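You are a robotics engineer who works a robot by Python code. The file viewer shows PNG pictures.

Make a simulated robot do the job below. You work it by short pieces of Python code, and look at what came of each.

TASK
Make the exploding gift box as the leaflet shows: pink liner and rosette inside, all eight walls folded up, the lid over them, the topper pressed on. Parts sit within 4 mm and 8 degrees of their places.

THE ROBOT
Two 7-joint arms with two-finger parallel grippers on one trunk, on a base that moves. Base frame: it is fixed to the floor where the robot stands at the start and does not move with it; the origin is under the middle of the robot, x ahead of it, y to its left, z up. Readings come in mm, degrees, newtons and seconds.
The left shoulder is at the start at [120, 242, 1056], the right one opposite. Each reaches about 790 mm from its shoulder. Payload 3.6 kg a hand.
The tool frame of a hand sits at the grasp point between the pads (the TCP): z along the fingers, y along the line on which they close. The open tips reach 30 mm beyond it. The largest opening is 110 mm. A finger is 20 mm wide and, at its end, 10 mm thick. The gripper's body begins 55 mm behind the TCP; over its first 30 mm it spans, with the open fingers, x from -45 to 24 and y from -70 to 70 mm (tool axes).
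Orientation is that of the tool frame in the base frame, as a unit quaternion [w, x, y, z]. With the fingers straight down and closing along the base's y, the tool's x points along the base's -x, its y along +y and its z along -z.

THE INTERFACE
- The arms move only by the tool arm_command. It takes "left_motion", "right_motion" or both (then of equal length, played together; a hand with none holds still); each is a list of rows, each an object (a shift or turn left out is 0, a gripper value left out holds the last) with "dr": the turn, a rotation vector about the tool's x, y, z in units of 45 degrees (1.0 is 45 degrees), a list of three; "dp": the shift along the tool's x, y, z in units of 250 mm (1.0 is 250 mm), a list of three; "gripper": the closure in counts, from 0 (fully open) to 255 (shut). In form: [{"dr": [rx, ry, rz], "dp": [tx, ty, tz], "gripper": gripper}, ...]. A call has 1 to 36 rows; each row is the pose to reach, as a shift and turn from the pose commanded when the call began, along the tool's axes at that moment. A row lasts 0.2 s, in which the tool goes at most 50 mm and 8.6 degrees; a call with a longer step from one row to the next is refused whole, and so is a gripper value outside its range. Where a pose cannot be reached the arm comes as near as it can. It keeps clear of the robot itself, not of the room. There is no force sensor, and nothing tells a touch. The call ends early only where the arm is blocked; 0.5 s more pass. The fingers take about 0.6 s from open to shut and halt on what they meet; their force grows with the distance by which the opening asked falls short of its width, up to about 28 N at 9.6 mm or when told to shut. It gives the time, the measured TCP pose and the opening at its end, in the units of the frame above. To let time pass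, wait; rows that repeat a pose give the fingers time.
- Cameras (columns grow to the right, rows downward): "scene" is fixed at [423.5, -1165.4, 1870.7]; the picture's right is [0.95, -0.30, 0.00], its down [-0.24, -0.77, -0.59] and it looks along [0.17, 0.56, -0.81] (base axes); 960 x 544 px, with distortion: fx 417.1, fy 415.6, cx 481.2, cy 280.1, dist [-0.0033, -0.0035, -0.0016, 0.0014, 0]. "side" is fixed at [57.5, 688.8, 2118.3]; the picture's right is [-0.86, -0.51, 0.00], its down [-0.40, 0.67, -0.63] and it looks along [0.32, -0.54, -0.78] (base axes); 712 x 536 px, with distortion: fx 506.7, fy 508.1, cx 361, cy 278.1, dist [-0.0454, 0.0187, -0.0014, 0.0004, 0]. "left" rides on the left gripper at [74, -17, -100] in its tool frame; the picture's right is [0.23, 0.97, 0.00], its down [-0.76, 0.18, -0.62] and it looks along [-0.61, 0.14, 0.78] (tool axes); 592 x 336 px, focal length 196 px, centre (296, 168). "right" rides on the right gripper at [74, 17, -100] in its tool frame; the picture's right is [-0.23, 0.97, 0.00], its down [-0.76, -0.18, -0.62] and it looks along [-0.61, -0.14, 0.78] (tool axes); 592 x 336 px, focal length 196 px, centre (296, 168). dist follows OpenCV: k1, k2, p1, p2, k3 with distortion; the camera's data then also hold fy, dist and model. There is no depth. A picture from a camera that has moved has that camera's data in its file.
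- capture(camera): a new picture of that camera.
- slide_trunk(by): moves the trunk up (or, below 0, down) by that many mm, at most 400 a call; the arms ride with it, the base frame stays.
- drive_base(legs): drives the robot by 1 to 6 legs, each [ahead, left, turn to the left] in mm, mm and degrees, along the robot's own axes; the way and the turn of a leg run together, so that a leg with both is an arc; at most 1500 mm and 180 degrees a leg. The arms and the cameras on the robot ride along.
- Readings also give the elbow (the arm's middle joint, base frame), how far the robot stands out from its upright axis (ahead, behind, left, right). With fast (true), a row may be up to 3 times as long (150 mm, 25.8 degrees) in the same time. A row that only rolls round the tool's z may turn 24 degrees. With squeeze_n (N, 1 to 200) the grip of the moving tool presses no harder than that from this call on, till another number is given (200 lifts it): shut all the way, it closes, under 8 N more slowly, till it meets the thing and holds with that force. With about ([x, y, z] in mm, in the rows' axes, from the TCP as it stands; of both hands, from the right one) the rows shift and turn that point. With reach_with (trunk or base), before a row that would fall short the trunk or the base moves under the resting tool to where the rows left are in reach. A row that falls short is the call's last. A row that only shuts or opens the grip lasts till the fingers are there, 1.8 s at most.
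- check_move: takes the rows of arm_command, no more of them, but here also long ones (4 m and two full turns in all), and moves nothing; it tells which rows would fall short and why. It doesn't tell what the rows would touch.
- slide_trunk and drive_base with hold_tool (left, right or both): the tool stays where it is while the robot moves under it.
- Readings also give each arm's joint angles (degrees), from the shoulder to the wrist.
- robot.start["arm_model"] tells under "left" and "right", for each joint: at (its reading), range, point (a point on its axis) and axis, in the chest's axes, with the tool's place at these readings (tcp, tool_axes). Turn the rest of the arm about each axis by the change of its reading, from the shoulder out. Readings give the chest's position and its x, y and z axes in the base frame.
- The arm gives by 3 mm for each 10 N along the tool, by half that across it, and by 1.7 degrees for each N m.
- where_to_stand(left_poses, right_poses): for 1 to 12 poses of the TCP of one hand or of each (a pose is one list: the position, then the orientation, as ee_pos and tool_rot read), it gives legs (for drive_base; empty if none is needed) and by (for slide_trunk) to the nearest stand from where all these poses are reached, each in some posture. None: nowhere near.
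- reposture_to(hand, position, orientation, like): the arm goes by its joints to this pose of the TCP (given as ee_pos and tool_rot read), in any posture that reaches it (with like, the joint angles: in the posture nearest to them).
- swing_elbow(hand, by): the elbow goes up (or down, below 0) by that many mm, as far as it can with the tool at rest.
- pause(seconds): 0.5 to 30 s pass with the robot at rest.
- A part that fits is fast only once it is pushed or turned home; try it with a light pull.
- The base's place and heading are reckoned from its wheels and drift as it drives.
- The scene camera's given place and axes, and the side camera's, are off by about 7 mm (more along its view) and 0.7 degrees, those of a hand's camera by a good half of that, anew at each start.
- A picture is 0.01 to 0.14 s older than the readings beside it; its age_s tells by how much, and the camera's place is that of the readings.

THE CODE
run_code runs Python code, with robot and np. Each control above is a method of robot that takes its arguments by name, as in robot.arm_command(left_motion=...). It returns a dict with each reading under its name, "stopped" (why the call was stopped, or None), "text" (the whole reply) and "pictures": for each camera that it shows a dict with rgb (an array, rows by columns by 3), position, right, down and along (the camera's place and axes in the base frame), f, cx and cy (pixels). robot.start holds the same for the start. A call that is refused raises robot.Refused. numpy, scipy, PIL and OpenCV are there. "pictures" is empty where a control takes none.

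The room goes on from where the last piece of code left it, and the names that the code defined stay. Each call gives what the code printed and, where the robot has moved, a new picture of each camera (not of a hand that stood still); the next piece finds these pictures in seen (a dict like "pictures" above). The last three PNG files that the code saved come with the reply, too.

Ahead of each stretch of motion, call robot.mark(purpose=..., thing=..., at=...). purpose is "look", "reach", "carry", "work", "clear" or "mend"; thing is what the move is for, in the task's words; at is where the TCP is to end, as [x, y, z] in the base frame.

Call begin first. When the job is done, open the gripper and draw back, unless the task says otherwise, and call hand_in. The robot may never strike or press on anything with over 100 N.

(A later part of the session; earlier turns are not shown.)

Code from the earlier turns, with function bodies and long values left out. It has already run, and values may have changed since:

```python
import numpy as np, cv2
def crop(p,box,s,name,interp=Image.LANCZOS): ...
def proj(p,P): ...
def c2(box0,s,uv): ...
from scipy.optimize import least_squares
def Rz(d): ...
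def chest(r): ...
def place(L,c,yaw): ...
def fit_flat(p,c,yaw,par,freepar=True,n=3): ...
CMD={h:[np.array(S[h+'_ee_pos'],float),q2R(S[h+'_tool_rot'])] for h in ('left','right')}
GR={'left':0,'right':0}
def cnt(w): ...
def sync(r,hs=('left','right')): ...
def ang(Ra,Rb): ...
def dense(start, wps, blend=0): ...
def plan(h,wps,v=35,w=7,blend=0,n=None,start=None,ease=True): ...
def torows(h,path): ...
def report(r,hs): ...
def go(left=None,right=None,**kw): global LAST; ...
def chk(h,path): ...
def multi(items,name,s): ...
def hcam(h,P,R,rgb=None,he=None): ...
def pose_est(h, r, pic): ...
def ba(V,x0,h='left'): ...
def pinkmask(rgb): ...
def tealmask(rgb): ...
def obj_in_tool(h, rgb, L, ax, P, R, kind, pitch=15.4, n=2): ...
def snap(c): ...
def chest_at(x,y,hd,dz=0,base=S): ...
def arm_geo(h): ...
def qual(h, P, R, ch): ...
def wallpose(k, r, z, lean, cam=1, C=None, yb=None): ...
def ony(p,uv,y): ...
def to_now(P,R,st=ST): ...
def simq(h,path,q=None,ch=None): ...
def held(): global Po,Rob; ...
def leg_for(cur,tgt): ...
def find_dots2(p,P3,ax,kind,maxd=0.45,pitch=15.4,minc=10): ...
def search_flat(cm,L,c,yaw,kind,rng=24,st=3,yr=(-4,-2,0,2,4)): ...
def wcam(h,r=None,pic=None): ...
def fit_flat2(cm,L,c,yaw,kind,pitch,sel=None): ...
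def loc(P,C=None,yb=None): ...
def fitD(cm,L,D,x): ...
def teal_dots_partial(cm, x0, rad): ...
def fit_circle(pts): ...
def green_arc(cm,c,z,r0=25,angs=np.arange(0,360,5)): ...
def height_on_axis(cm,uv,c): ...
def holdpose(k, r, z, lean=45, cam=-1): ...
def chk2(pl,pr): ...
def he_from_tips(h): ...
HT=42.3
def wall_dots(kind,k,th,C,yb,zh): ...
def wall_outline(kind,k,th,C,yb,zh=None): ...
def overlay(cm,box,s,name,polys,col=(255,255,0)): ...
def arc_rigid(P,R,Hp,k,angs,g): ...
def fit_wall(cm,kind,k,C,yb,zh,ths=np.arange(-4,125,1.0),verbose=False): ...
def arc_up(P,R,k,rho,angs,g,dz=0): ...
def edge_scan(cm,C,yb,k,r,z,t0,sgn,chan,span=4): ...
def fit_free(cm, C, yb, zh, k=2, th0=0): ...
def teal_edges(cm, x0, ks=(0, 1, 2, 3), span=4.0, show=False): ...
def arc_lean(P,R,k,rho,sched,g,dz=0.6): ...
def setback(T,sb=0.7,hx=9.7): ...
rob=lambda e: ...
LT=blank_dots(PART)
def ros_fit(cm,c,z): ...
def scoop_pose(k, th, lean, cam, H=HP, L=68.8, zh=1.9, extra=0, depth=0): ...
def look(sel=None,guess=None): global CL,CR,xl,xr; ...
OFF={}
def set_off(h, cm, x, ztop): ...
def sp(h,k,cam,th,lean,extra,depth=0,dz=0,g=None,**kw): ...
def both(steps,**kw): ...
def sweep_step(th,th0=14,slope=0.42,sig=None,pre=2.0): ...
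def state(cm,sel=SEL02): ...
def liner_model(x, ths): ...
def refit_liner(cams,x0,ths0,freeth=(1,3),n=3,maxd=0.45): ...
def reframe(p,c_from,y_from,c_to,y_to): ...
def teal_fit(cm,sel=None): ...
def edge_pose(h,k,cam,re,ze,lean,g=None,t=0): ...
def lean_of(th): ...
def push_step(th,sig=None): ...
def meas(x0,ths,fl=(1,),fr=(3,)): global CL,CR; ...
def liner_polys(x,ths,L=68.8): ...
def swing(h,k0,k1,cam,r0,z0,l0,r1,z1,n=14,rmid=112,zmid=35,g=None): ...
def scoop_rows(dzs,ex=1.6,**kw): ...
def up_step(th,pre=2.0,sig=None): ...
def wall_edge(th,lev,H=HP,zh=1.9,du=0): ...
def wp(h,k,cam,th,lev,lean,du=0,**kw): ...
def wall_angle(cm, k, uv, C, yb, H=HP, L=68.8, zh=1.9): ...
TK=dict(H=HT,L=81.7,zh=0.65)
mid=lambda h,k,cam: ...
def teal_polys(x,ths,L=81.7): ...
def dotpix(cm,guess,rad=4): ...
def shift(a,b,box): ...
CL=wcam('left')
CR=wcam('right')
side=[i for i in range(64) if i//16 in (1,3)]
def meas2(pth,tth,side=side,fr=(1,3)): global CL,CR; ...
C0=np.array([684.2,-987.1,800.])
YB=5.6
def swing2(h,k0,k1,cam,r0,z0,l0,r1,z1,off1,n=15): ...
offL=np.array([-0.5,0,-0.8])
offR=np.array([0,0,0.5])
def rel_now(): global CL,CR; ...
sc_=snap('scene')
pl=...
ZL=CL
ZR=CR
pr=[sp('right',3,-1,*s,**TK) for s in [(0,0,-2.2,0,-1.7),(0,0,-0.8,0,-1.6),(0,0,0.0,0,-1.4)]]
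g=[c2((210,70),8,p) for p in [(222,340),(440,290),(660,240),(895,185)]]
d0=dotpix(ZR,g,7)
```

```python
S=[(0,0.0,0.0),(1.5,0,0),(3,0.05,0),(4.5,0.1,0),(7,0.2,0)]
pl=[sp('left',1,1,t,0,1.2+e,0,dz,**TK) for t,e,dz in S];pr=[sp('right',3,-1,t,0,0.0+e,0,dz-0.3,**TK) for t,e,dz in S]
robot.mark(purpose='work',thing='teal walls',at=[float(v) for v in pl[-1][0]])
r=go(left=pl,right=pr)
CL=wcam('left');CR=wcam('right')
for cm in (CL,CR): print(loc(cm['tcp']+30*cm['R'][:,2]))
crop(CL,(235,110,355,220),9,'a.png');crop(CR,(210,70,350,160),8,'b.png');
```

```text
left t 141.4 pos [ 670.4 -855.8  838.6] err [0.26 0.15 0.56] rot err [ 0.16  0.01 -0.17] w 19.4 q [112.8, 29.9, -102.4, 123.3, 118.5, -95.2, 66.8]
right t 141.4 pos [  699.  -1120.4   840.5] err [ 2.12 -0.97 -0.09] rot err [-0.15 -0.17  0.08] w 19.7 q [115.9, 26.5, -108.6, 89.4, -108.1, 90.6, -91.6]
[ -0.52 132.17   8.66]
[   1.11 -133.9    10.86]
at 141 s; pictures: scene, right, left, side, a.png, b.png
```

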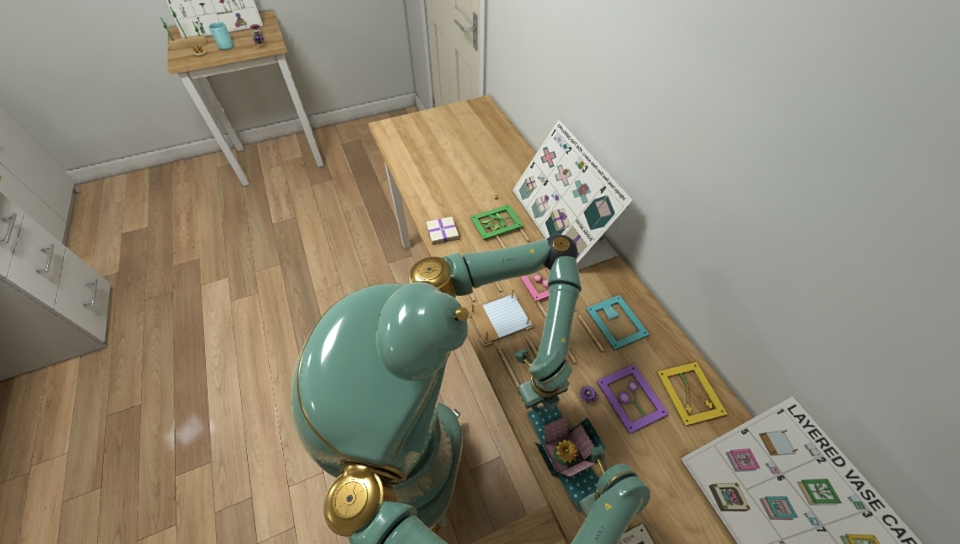

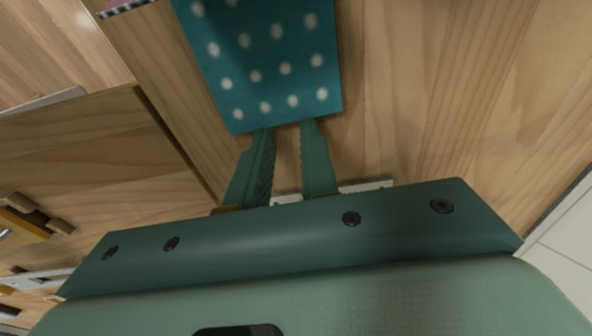

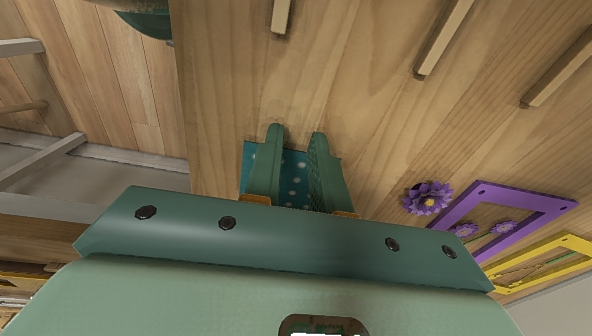

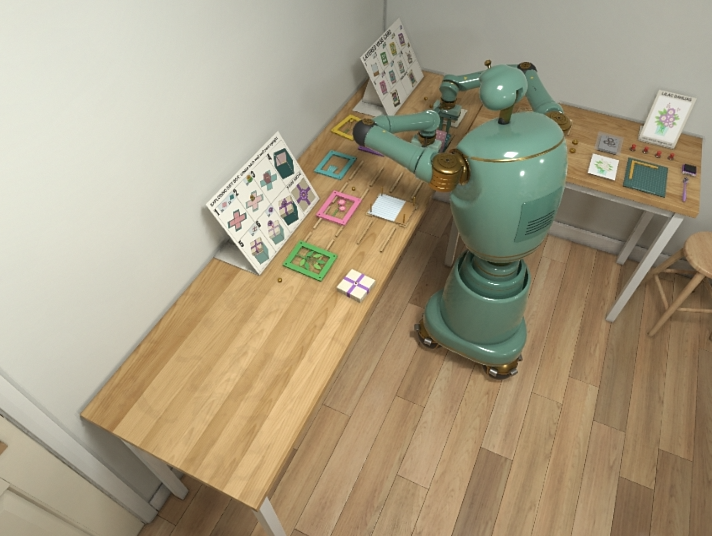

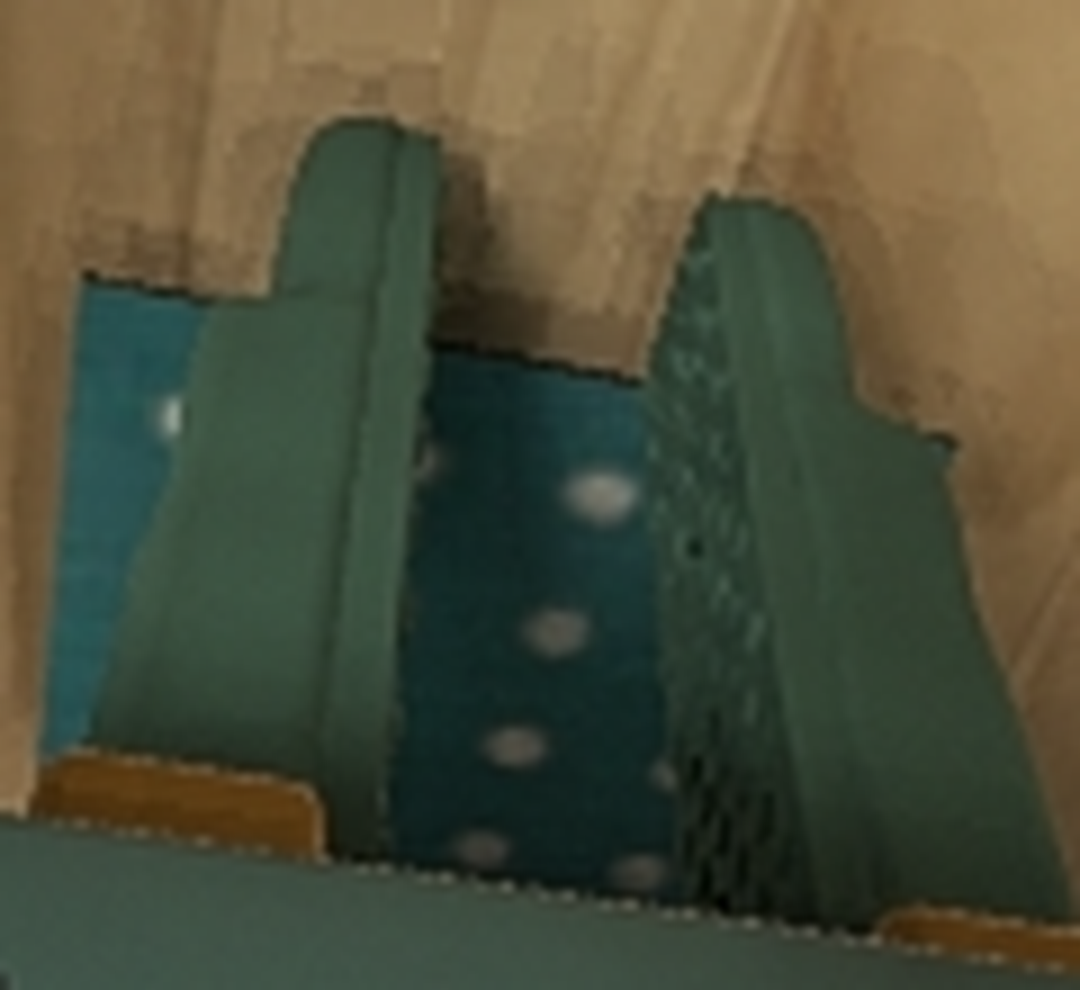

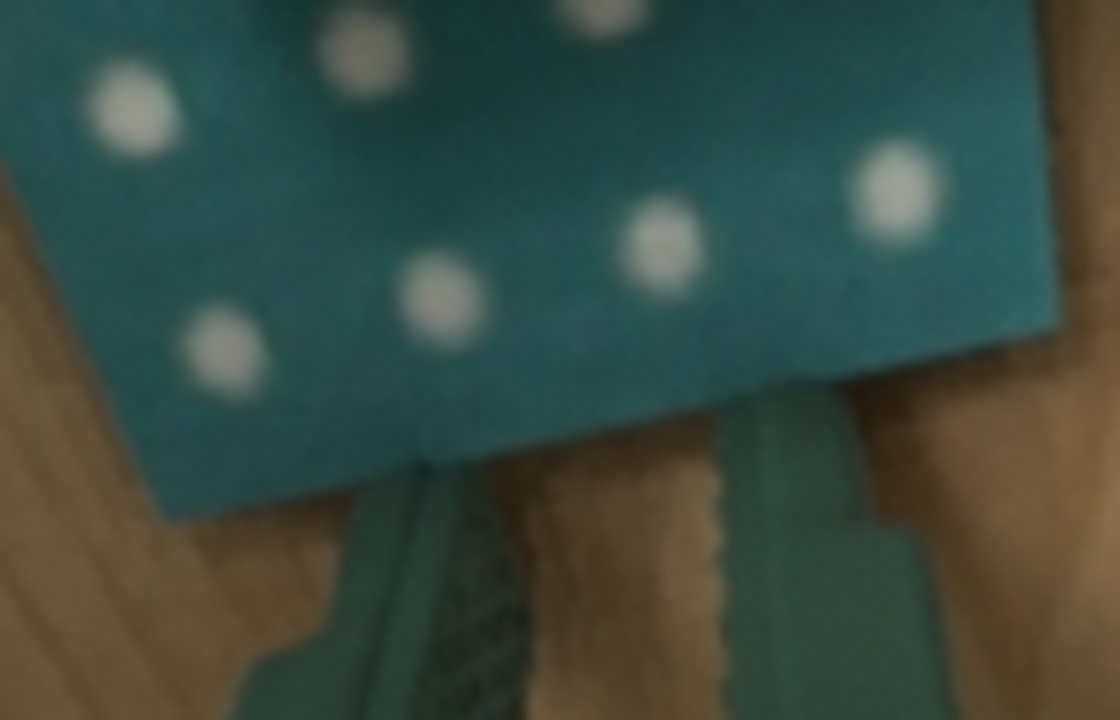

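```python
def wall_rel(cm,k,th0,C=None,dots=None):
    # wall pose (hinge shift, height, angle) from its dots, and where its end lies against the fingertip edge
    C=C0 if C is None else C;y=np.array([0,0,0,th0,0.]);W=Rz(YB+90*k)
    def model(y):
        P,A=wall_dots('teal',k,y[3],[0,0],YB+y[4],0);return P+np.r_[C[:2],801.25]+W@y[:3],A
    for _ in range(3):
        P,A=model(y);D=find_dots2(cm,P,A,'teal',pitch=18.6) if dots is None else dots;idx=list(D);U=np.array([D[i] for i in idx])
        s=least_squares(lambda y:np.r_[(proj(cm,model(y)[0][idx])-U).ravel(),0.05*y[4],0.02*y[2]],y,loss='cauchy',f_scale=.2);y=s.x
    t=np.radians(y[3]);end=np.array([HT+y[0]+81.7*np.cos(t),0.62+y[2]+81.7*np.sin(t)]);tip=W.T@(cm['tcp']+30*cm['R'][:,2]-np.r_[C[:2],800])
    print('n',len(idx),'fit',y.round(2),'res',round(float(np.median(abs(s.fun))),3),'gap r',round(tip[0]-9.7-end[0],2),'end above tip',round(end[1]-tip[2],2));return y
Cc=np.array([684.2,-988.5,800])
wall_rel(ZR,3,0,Cc);wall_rel(CR,3,8,Cc)
wall_rel(ZL,1,0,Cc);wall_rel(CL,1,6,Cc);
```

```text
n 11 fit [ 0.31  0.13 -0.31  0.46  0.1 ] res 0.077 gap r 0.43 end above tip 0.5
n 11 fit [-0.04  0.36  0.02  9.18  0.36] res 0.054 gap r -0.11 end above tip 2.81
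n 2 fit [ 0.89 -0.03  0.27  1.31 -0.29] res 0.002 gap r -1.23 end above tip 2.89
n 2 fit [ 1.41  0.2   0.45  6.27 -0.56] res 0.004 gap r -1.06 end above tip 1.33
at 141 s; pictures: none, as the robot has not moved
```

```python
pl=[sp('left',1,1,*s,**TK) for s in [(5,0,1.4,0,0),(2,0,1.4,0,0),(0,0,1.4,0,-1.6),(0,0,1.4,0,-1.6),(0,0,1.5,0,-1.2),(0,0,1.5,0,0.6),(2,0,1.5),(4,0,1.5),(6,0,1.6),(8.5,0,1.7),(11,0,1.8)]]
pr=[sp('right',3,-1,*s,**TK) for s in [(4,0,0.5,0,-0.3)]+[(2,0,0.5,0,-0.3)]*10]
robot.mark(purpose='mend',thing='teal walls',at=[float(v) for v in pl[-1][0]])
r=go(left=pl,right=pr)
CL=wcam('left');CR=wcam('right')
for cm in (CL,CR): print(loc(cm['tcp']+30*cm['R'][:,2]))
wall_rel(CR,3,4,Cc)
crop(CL,(235,110,355,220),9,'a.png');crop(CR,(210,70,350,160),8,'b.png');
```

```text
left t 143.9 pos [ 671.4 -857.2  844.3] err [ 1.14 -0.02  0.79] rot err [-0.07 -0.25 -0.09] w 19.4 q [113.6, 29.8, -102.1, 123.4, 119.2, -95.2, 66.8]
right t 143.9 pos [  697.9 -1119.9   832.7] err [ 1.   -0.26 -0.78] rot err [-0.08 -0.08  0.08] w 19.7 q [115.0, 26.6, -108.7, 89.5, -108.4, 89.8, -91.3]
[ -0.81 130.14  14.39]
[   0.73 -133.69    3.08]
n 11 fit [-1.37  0.53 -0.59  1.9   0.18] res 0.088 gap r 0.01 end above tip -0.35
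at 144 s; pictures: scene, right, left, side, a.png, b.png
```

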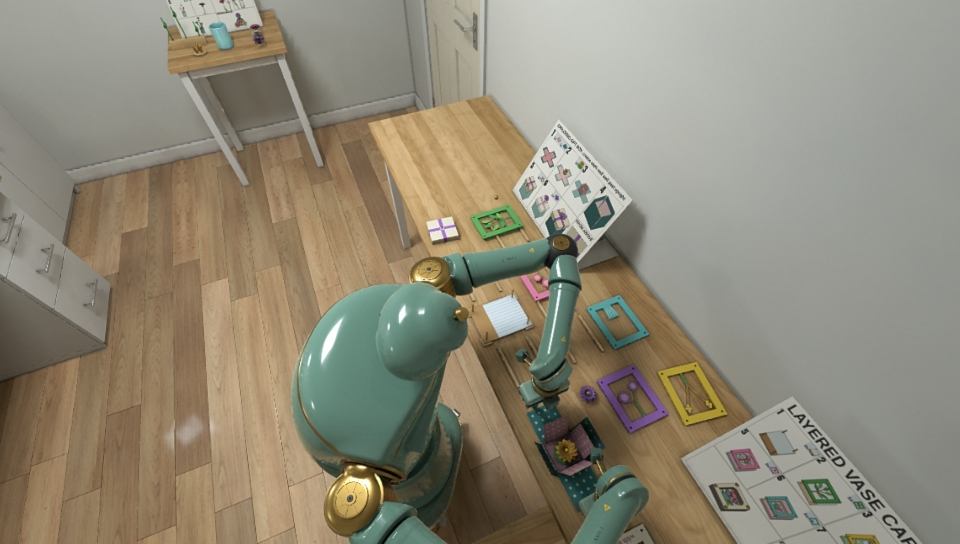

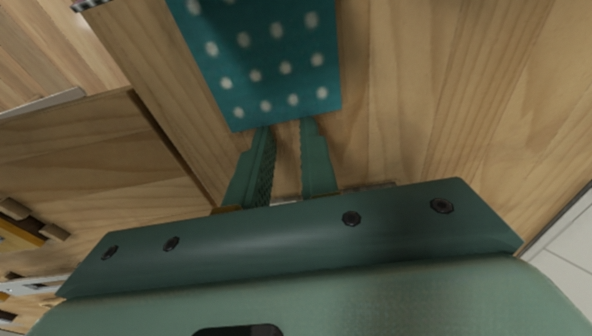

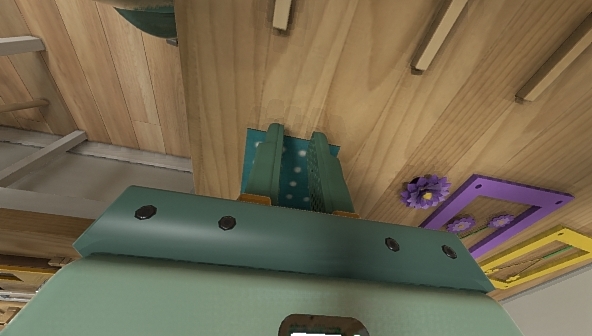

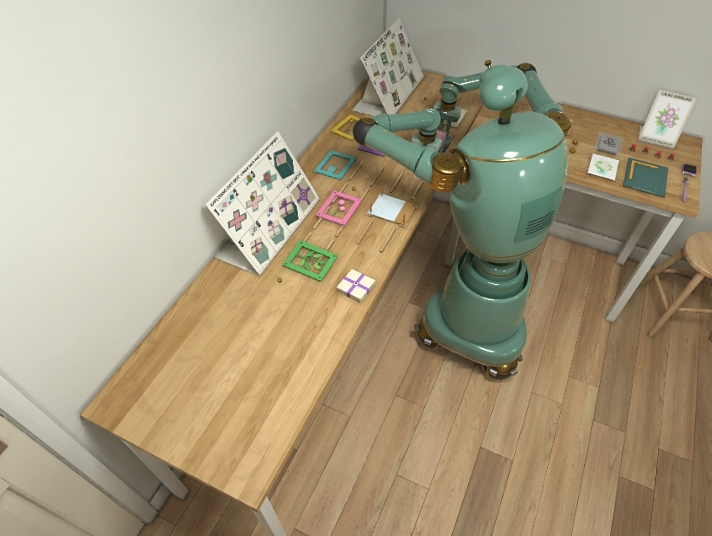

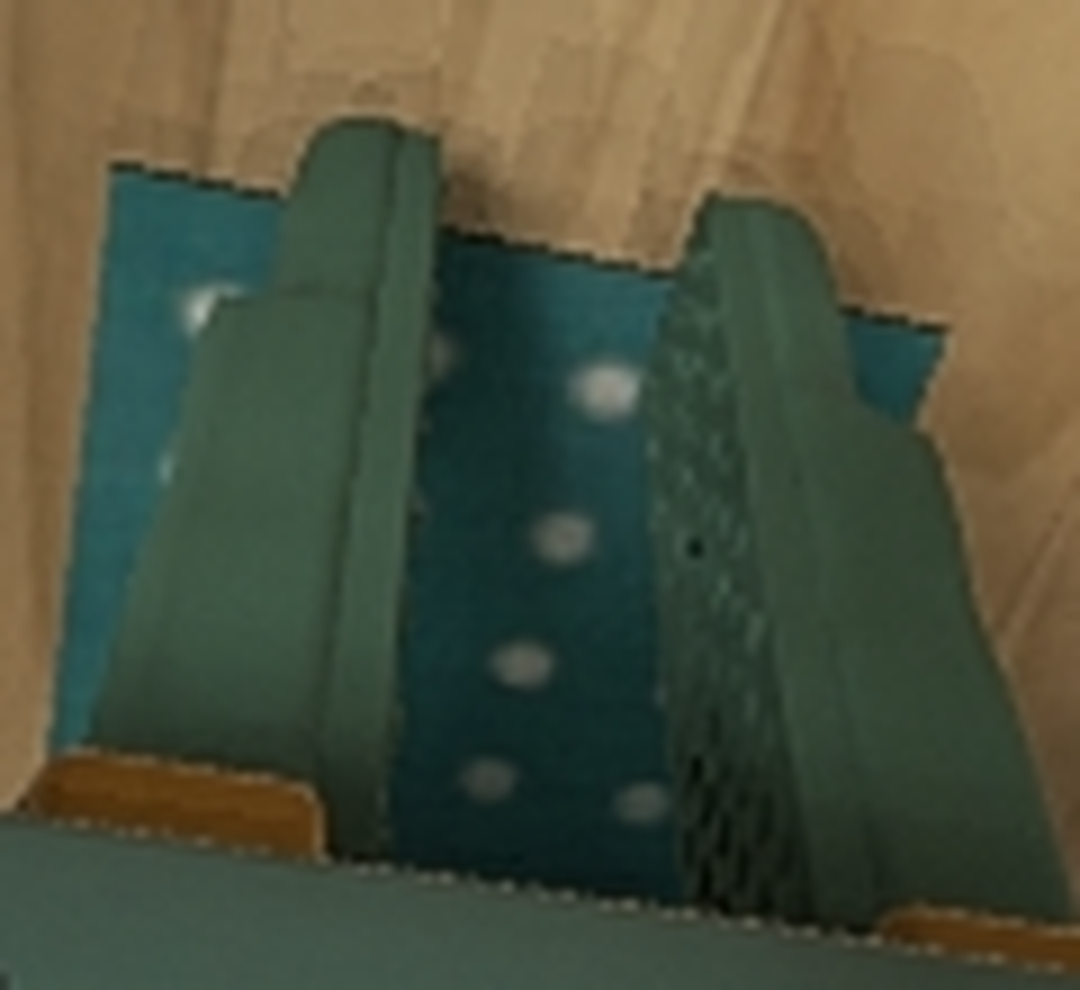

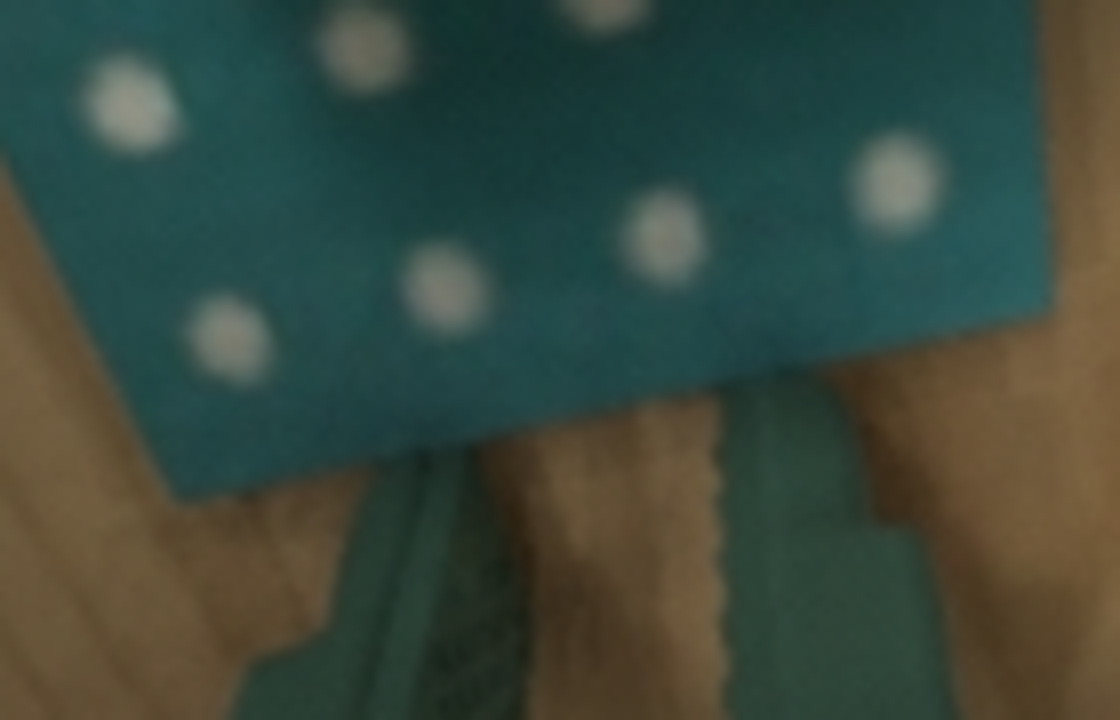

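```python
C0=np.array([684.3,-987.1,800.])
def tp(h,k,cam,re,ze,lean=0,t=0):
    # inner lower edge of the fingertips at (re,ze), lean>0 outward
    return edge_pose(h,k,cam,re,ze,lean,t=t)
pl=[tp('left',1,1,*s) for s in [(126,10,-0.5),(127,3,-1),(127,-1.0,-1),(126.5,-1.0,-1)]]
pr=[tp('right',3,-1,*s) for s in [(126,2,-0.5),(126.5,0.5,-1),(126.5,-0.8,-1),(126.5,-0.8,-1)]]
robot.mark(purpose='mend',thing='teal walls',at=[float(v) for v in pl[-1][0]])
r=go(left=pl,right=pr)
CL=wcam('left');CR=wcam('right')
for cm in (CL,CR): print(loc(cm['tcp']+30*cm['R'][:,2]))
wall_rel(CR,3,1,C0);wall_rel(CL,1,0,C0)
crop(CL,(235,110,355,220),9,'a.png');crop(CR,(210,70,350,160),8,'b.png');
```

```text
left t 144.9 pos [ 669.4 -851.8  830.6] err [-0.46  0.27  3.24] rot err [-0.27  0.02 -0.01] w 19.4 q [111.9, 30.0, -103.3, 123.5, 117.3, -94.7, 66.7]
right t 144.9 pos [  697.1 -1120.8   829.6] err [-0.14  1.33 -0.66] rot err [ 0.03 -0.11 -0.01] w 19.7 q [115.0, 26.3, -109.3, 89.4, -109.2, 89.6, -90.9]
[ -1.12 136.18   0.29]
[   0.18 -135.9     0.15]
n 10 fit [-0.53 -0.03 -1.09  1.95  0.19] res 0.055 gap r 2.78 end above tip 2.17
n 2 fit [ 1.58  0.37  0.18  1.67 -0.19] res 0.001 gap r 0.93 end above tip 2.89
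at 145 s; pictures: scene, left, side, a.png, b.png
```

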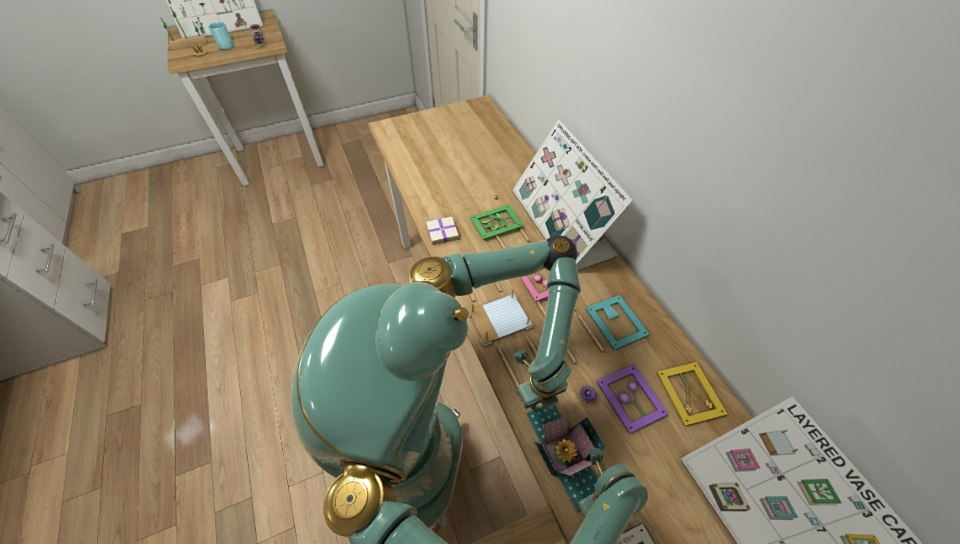

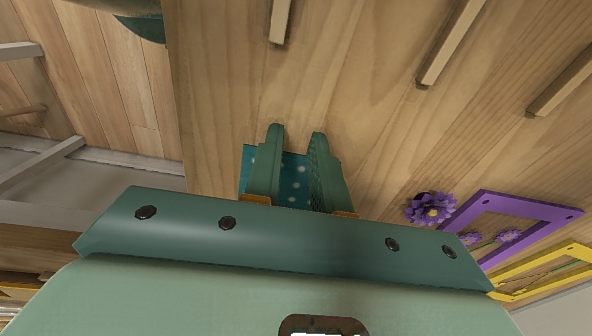

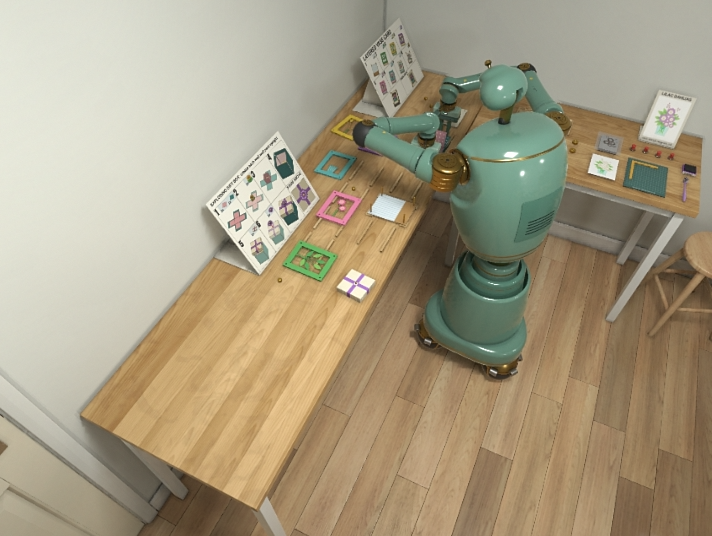

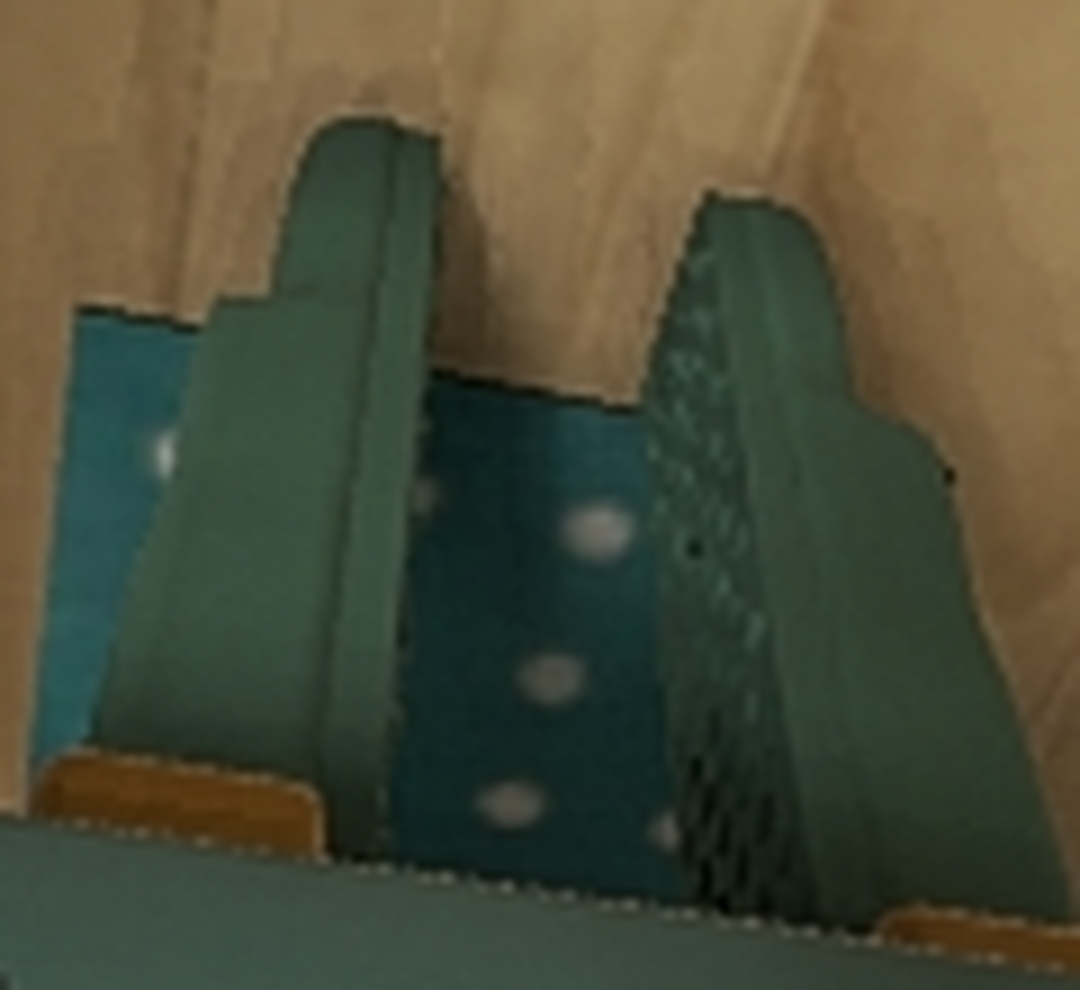

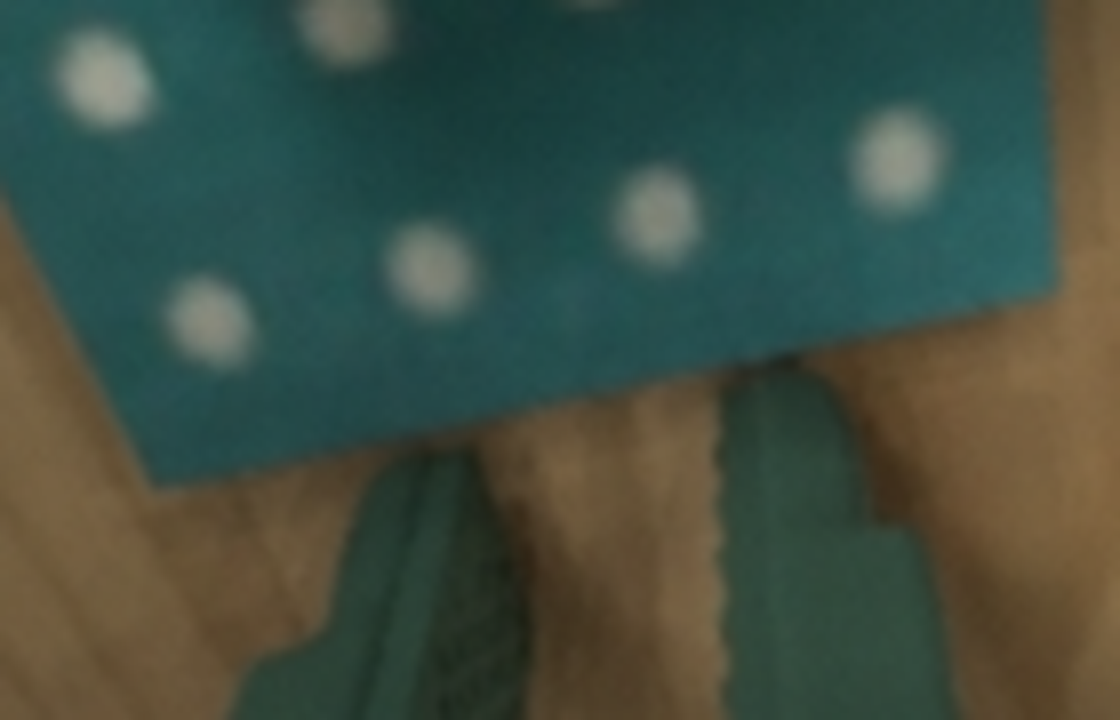

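```python
ZL0=CL;ZR0=CR
pl=[tp('left',1,1,*s) for s in [(124.5,-0.6,-1),(123.5,-0.6,-1),(123.5,-2.2,-1),(123.5,-2.2,-1),(123.5,-2.2,-1)]]
pr=[tp('right',3,-1,*s) for s in [(126,0.0,-0.5),(125.5,0.0,0),(125,0.0,0),(123,0.0,0),(122.2,0.0,0)]]
robot.mark(purpose='work',thing='teal walls',at=[float(v) for v in pl[-1][0]])
r=go(left=pl,right=pr)
CL=wcam('left');CR=wcam('right')
for cm in (CL,CR): print(loc(cm['tcp']+30*cm['R'][:,2]))
wall_rel(CR,3,2,C0);wall_rel(CL,1,0,C0)
print('left bg',shift(ZL0,CL,(260,0,300,55)),'vs first contact',shift(ZL,CL,(260,0,300,55)))
crop(CL,(235,110,355,220),9,'a.png');crop(CR,(210,70,350,160),8,'b.png');ZL1=CL
```

```text
left t 146.2 pos [ 671.5 -853.3  830. ] err [1.35 1.76 3.84] rot err [-0.11  0.03 -0.01] w 19.6 q [112.0, 29.7, -103.3, 122.9, 117.6, -94.9, 66.5]
right t 146.2 pos [  698.4 -1119.1   830.7] err [ 1.53 -0.73 -0.2 ] rot err [-0.25  0.07 -0.17] w 19.8 q [114.8, 26.3, -108.9, 89.3, -108.6, 89.7, -91.0]
[ -0.07 134.15   0.52]
[  -0.35 -133.52    1.21]
n 11 fit [-0.1  -0.29 -0.15  1.62  0.05] res 0.082 gap r -0.05 end above tip 1.56
n 2 fit [ 1.05  0.06  0.35  1.34 -0.36] res 0.003 gap r -0.58 end above tip 2.35
left bg (array([-0.54, -4.27], dtype=float32), 0.986) vs first contact (array([-1.42,  3.85], dtype=float32), 0.966)
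at 146 s; pictures: scene, side, a.png, b.png
```

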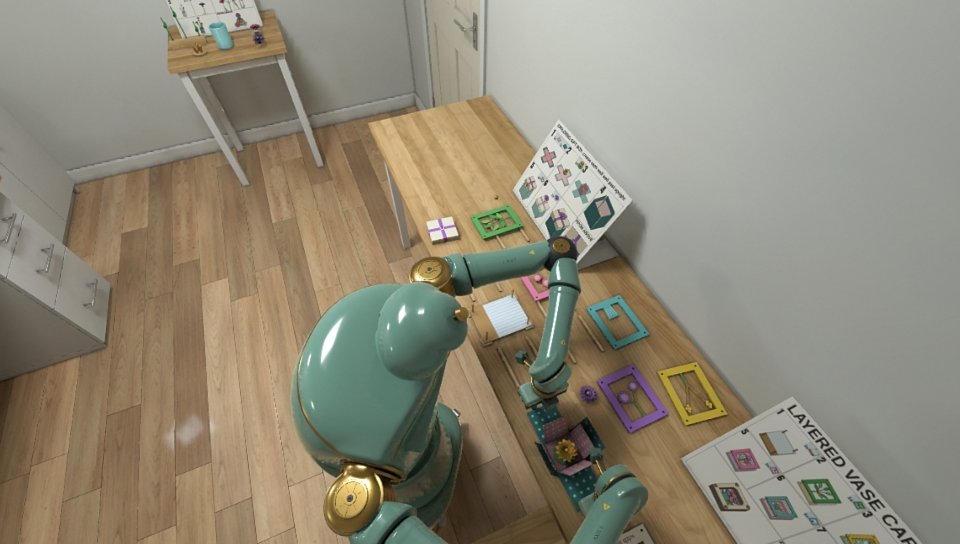

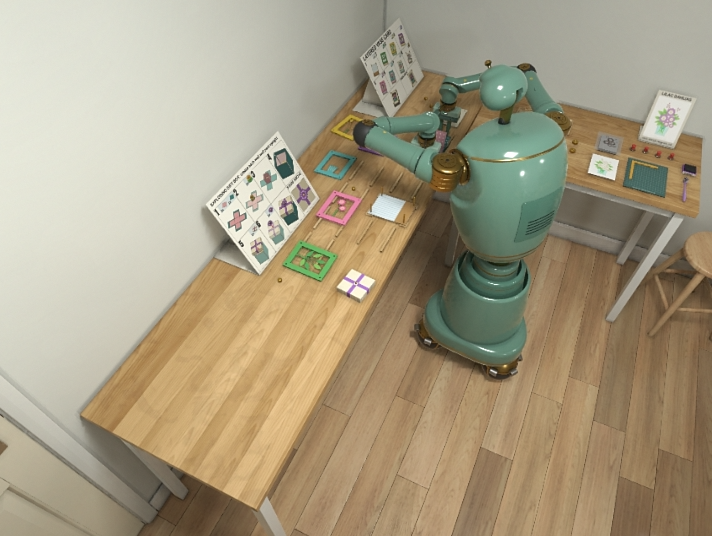

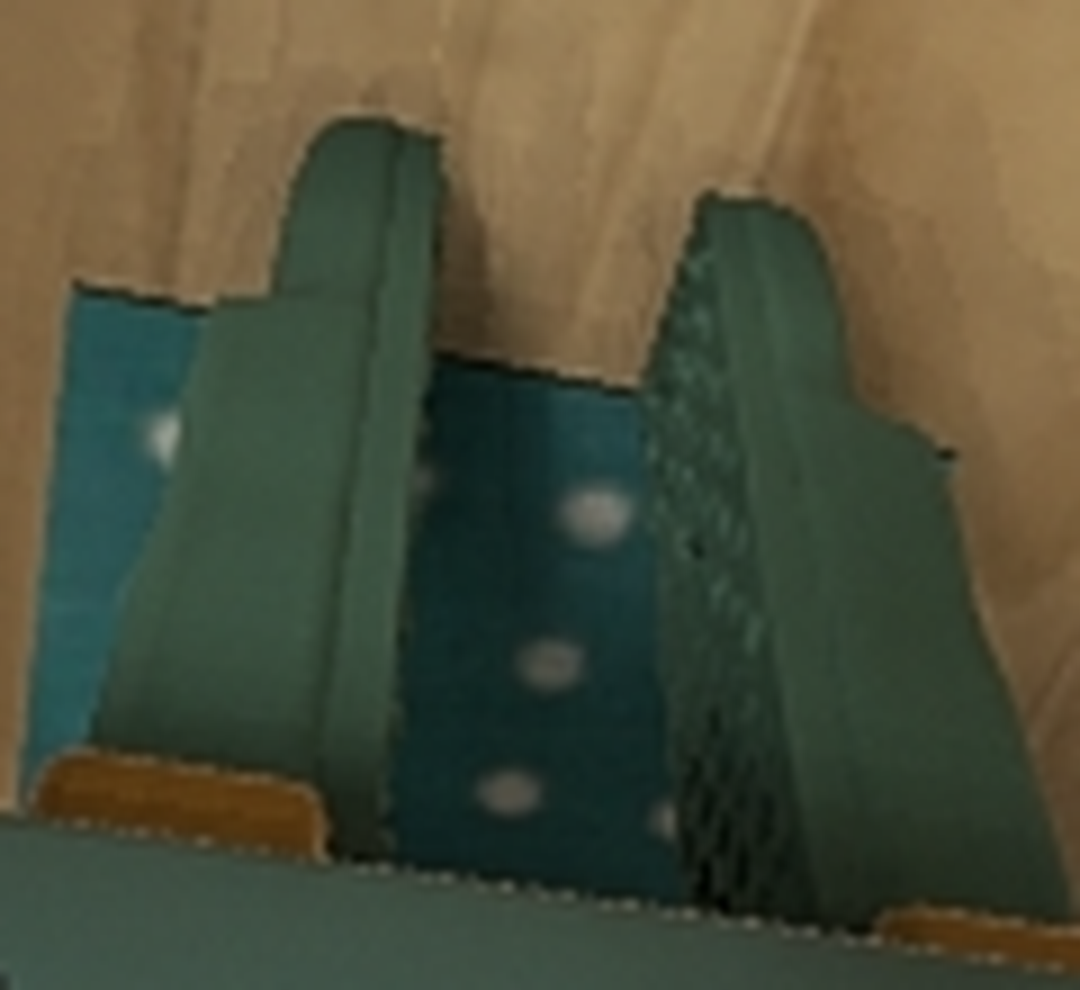

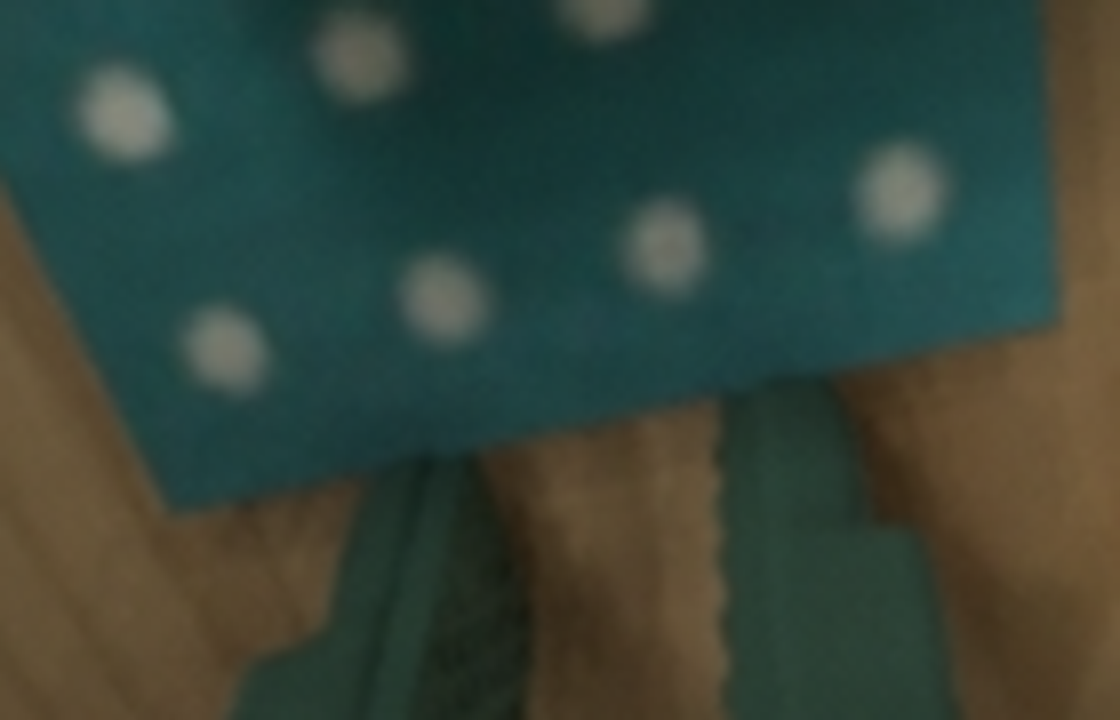

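```python
def arc(th,e): t=np.radians(th);return HT+(81.7-e)*np.cos(t)+0.6*np.sin(t),0.65+(81.7-e)*np.sin(t)-0.6*np.cos(t)
pl=[tp('left',1,1,123.5,-0.5,-1)]+[tp('left',1,1,*arc(t,e),l) for t,e,l in [(1.2,0.5,-0.8),(3,0.5,-0.3),(5.5,0.6,0),(8,0.7,0),(10.5,0.8,0),(13,0.9,0)]]
robot.mark(purpose='work',thing='teal walls',at=[float(v) for v in pl[-1][0]])
r=go(left=pl)
CL=wcam('left');CR=wcam('right')
for cm in (CL,CR): print(loc(cm['tcp']+30*cm['R'][:,2]))
wall_rel(CR,3,2,C0)
crop(CL,(235,110,355,220),9,'a.png');
```

```text
left t 148.0 pos [ 670.1 -855.1  847.3] err [-0.23  1.76  0.86] rot err [ 0.17 -0.15 -0.01] w 19.4 q [114.2, 29.8, -102.2, 123.4, 120.0, -95.2, 66.8]
[ -0.9  131.89  17.69]
[  -0.87 -133.5     0.96]
n 11 fit [-0.1  -1.26  0.03  1.24  0.24] res 0.085 gap r -0.08 end above tip 1.46
at 148 s; pictures: scene, left, side, a.png
```

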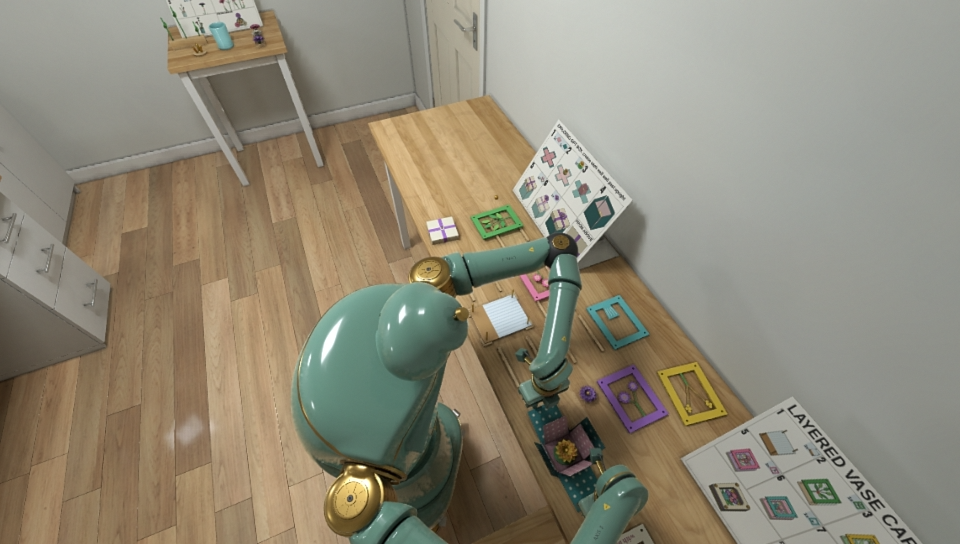

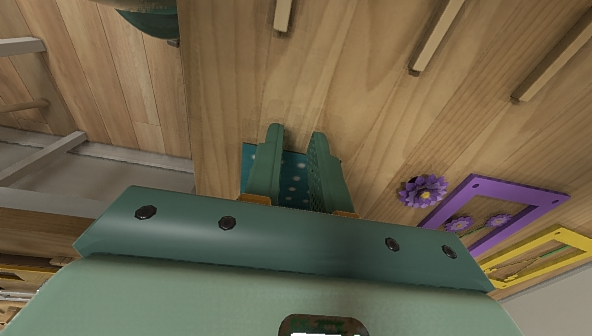

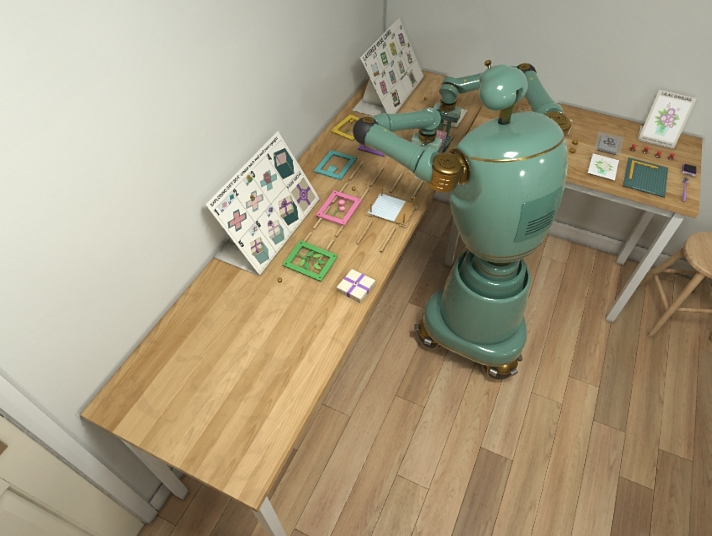

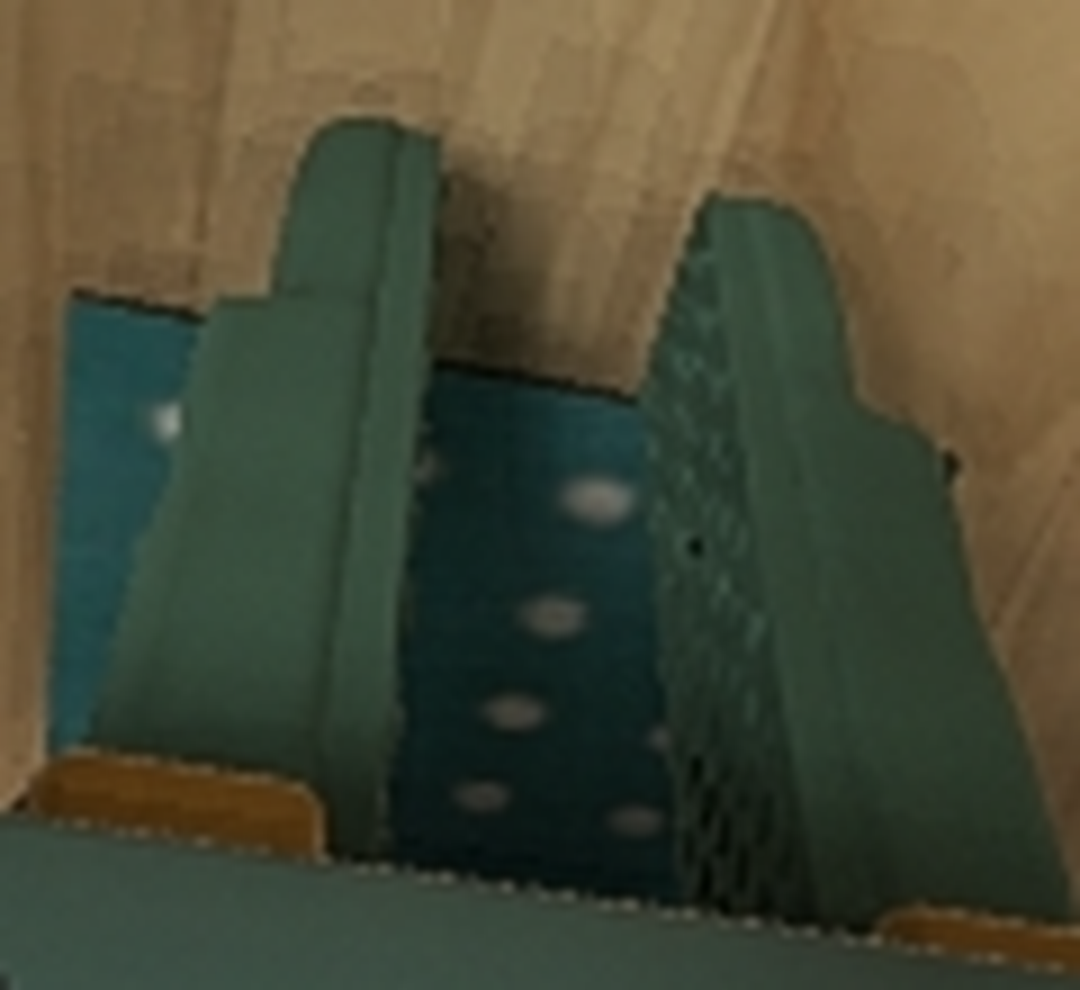

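```python
pr=[tp('right',3,-1,*arc(t,e)) for t,e in [(2.5,1.8),(5.5,1.9),(8.5,2.0),(11.5,2.1),(14,2.2)]]
pl=[tp('left',1,1,*arc(t,e)) for t,e in [(13,0.9),(13,1.0),(13,1.1),(13.3,1.2),(14,1.3)]]
C0=C0+Rz(YB)@[0,0.3,0]
ths=(17,21,26,32,39,46,53,60,67,74,80,85)
pl+=[sp('left',1,1,*up_step(t),**TK) for t in ths];pr+=[sp('right',3,-1,*up_step(t),**TK) for t in ths]
print(chk2(pl,pr))
robot.mark(purpose='work',thing='teal walls',at=[float(v) for v in pl[-1][0]])
r=go(left=pl,right=pr)
CL=wcam('left');CR=wcam('right')
for cm in (CL,CR): print(loc(cm['tcp']+30*cm['R'][:,2]))
xt=np.r_[C0[:2],801.25,0,0,YB]
overlay(CR,(140,0,400,170),4,'a.png',teal_polys(xt,[69,85,69,85]));overlay(CL,(140,50,440,220),4,'b.png',teal_polys(xt,[69,85,69,85]));
```

```text
every row is in reach
left t 152.4 pos [ 676.6 -920.2  893.2] err [ 0.02  0.44 -0.2 ] rot err [0.2  0.15 0.03] w 19.4 q [113.7, 28.7, -93.9, 120.8, 111.4, -87.8, 64.5]
right t 152.4 pos [  691.4 -1054.5   895.2] err [ 0.94 -1.54 -0.9 ] rot err [ 0.02  0.13 -0.1 ] w 19.7 q [115.3, 27.0, -98.7, 90.8, -95.5, 93.5, -92.5]
[-1.82 57.71 64.15]
[  0.58 -59.87  66.56]
at 152 s; pictures: scene, right, left, side, a.png, b.png
```

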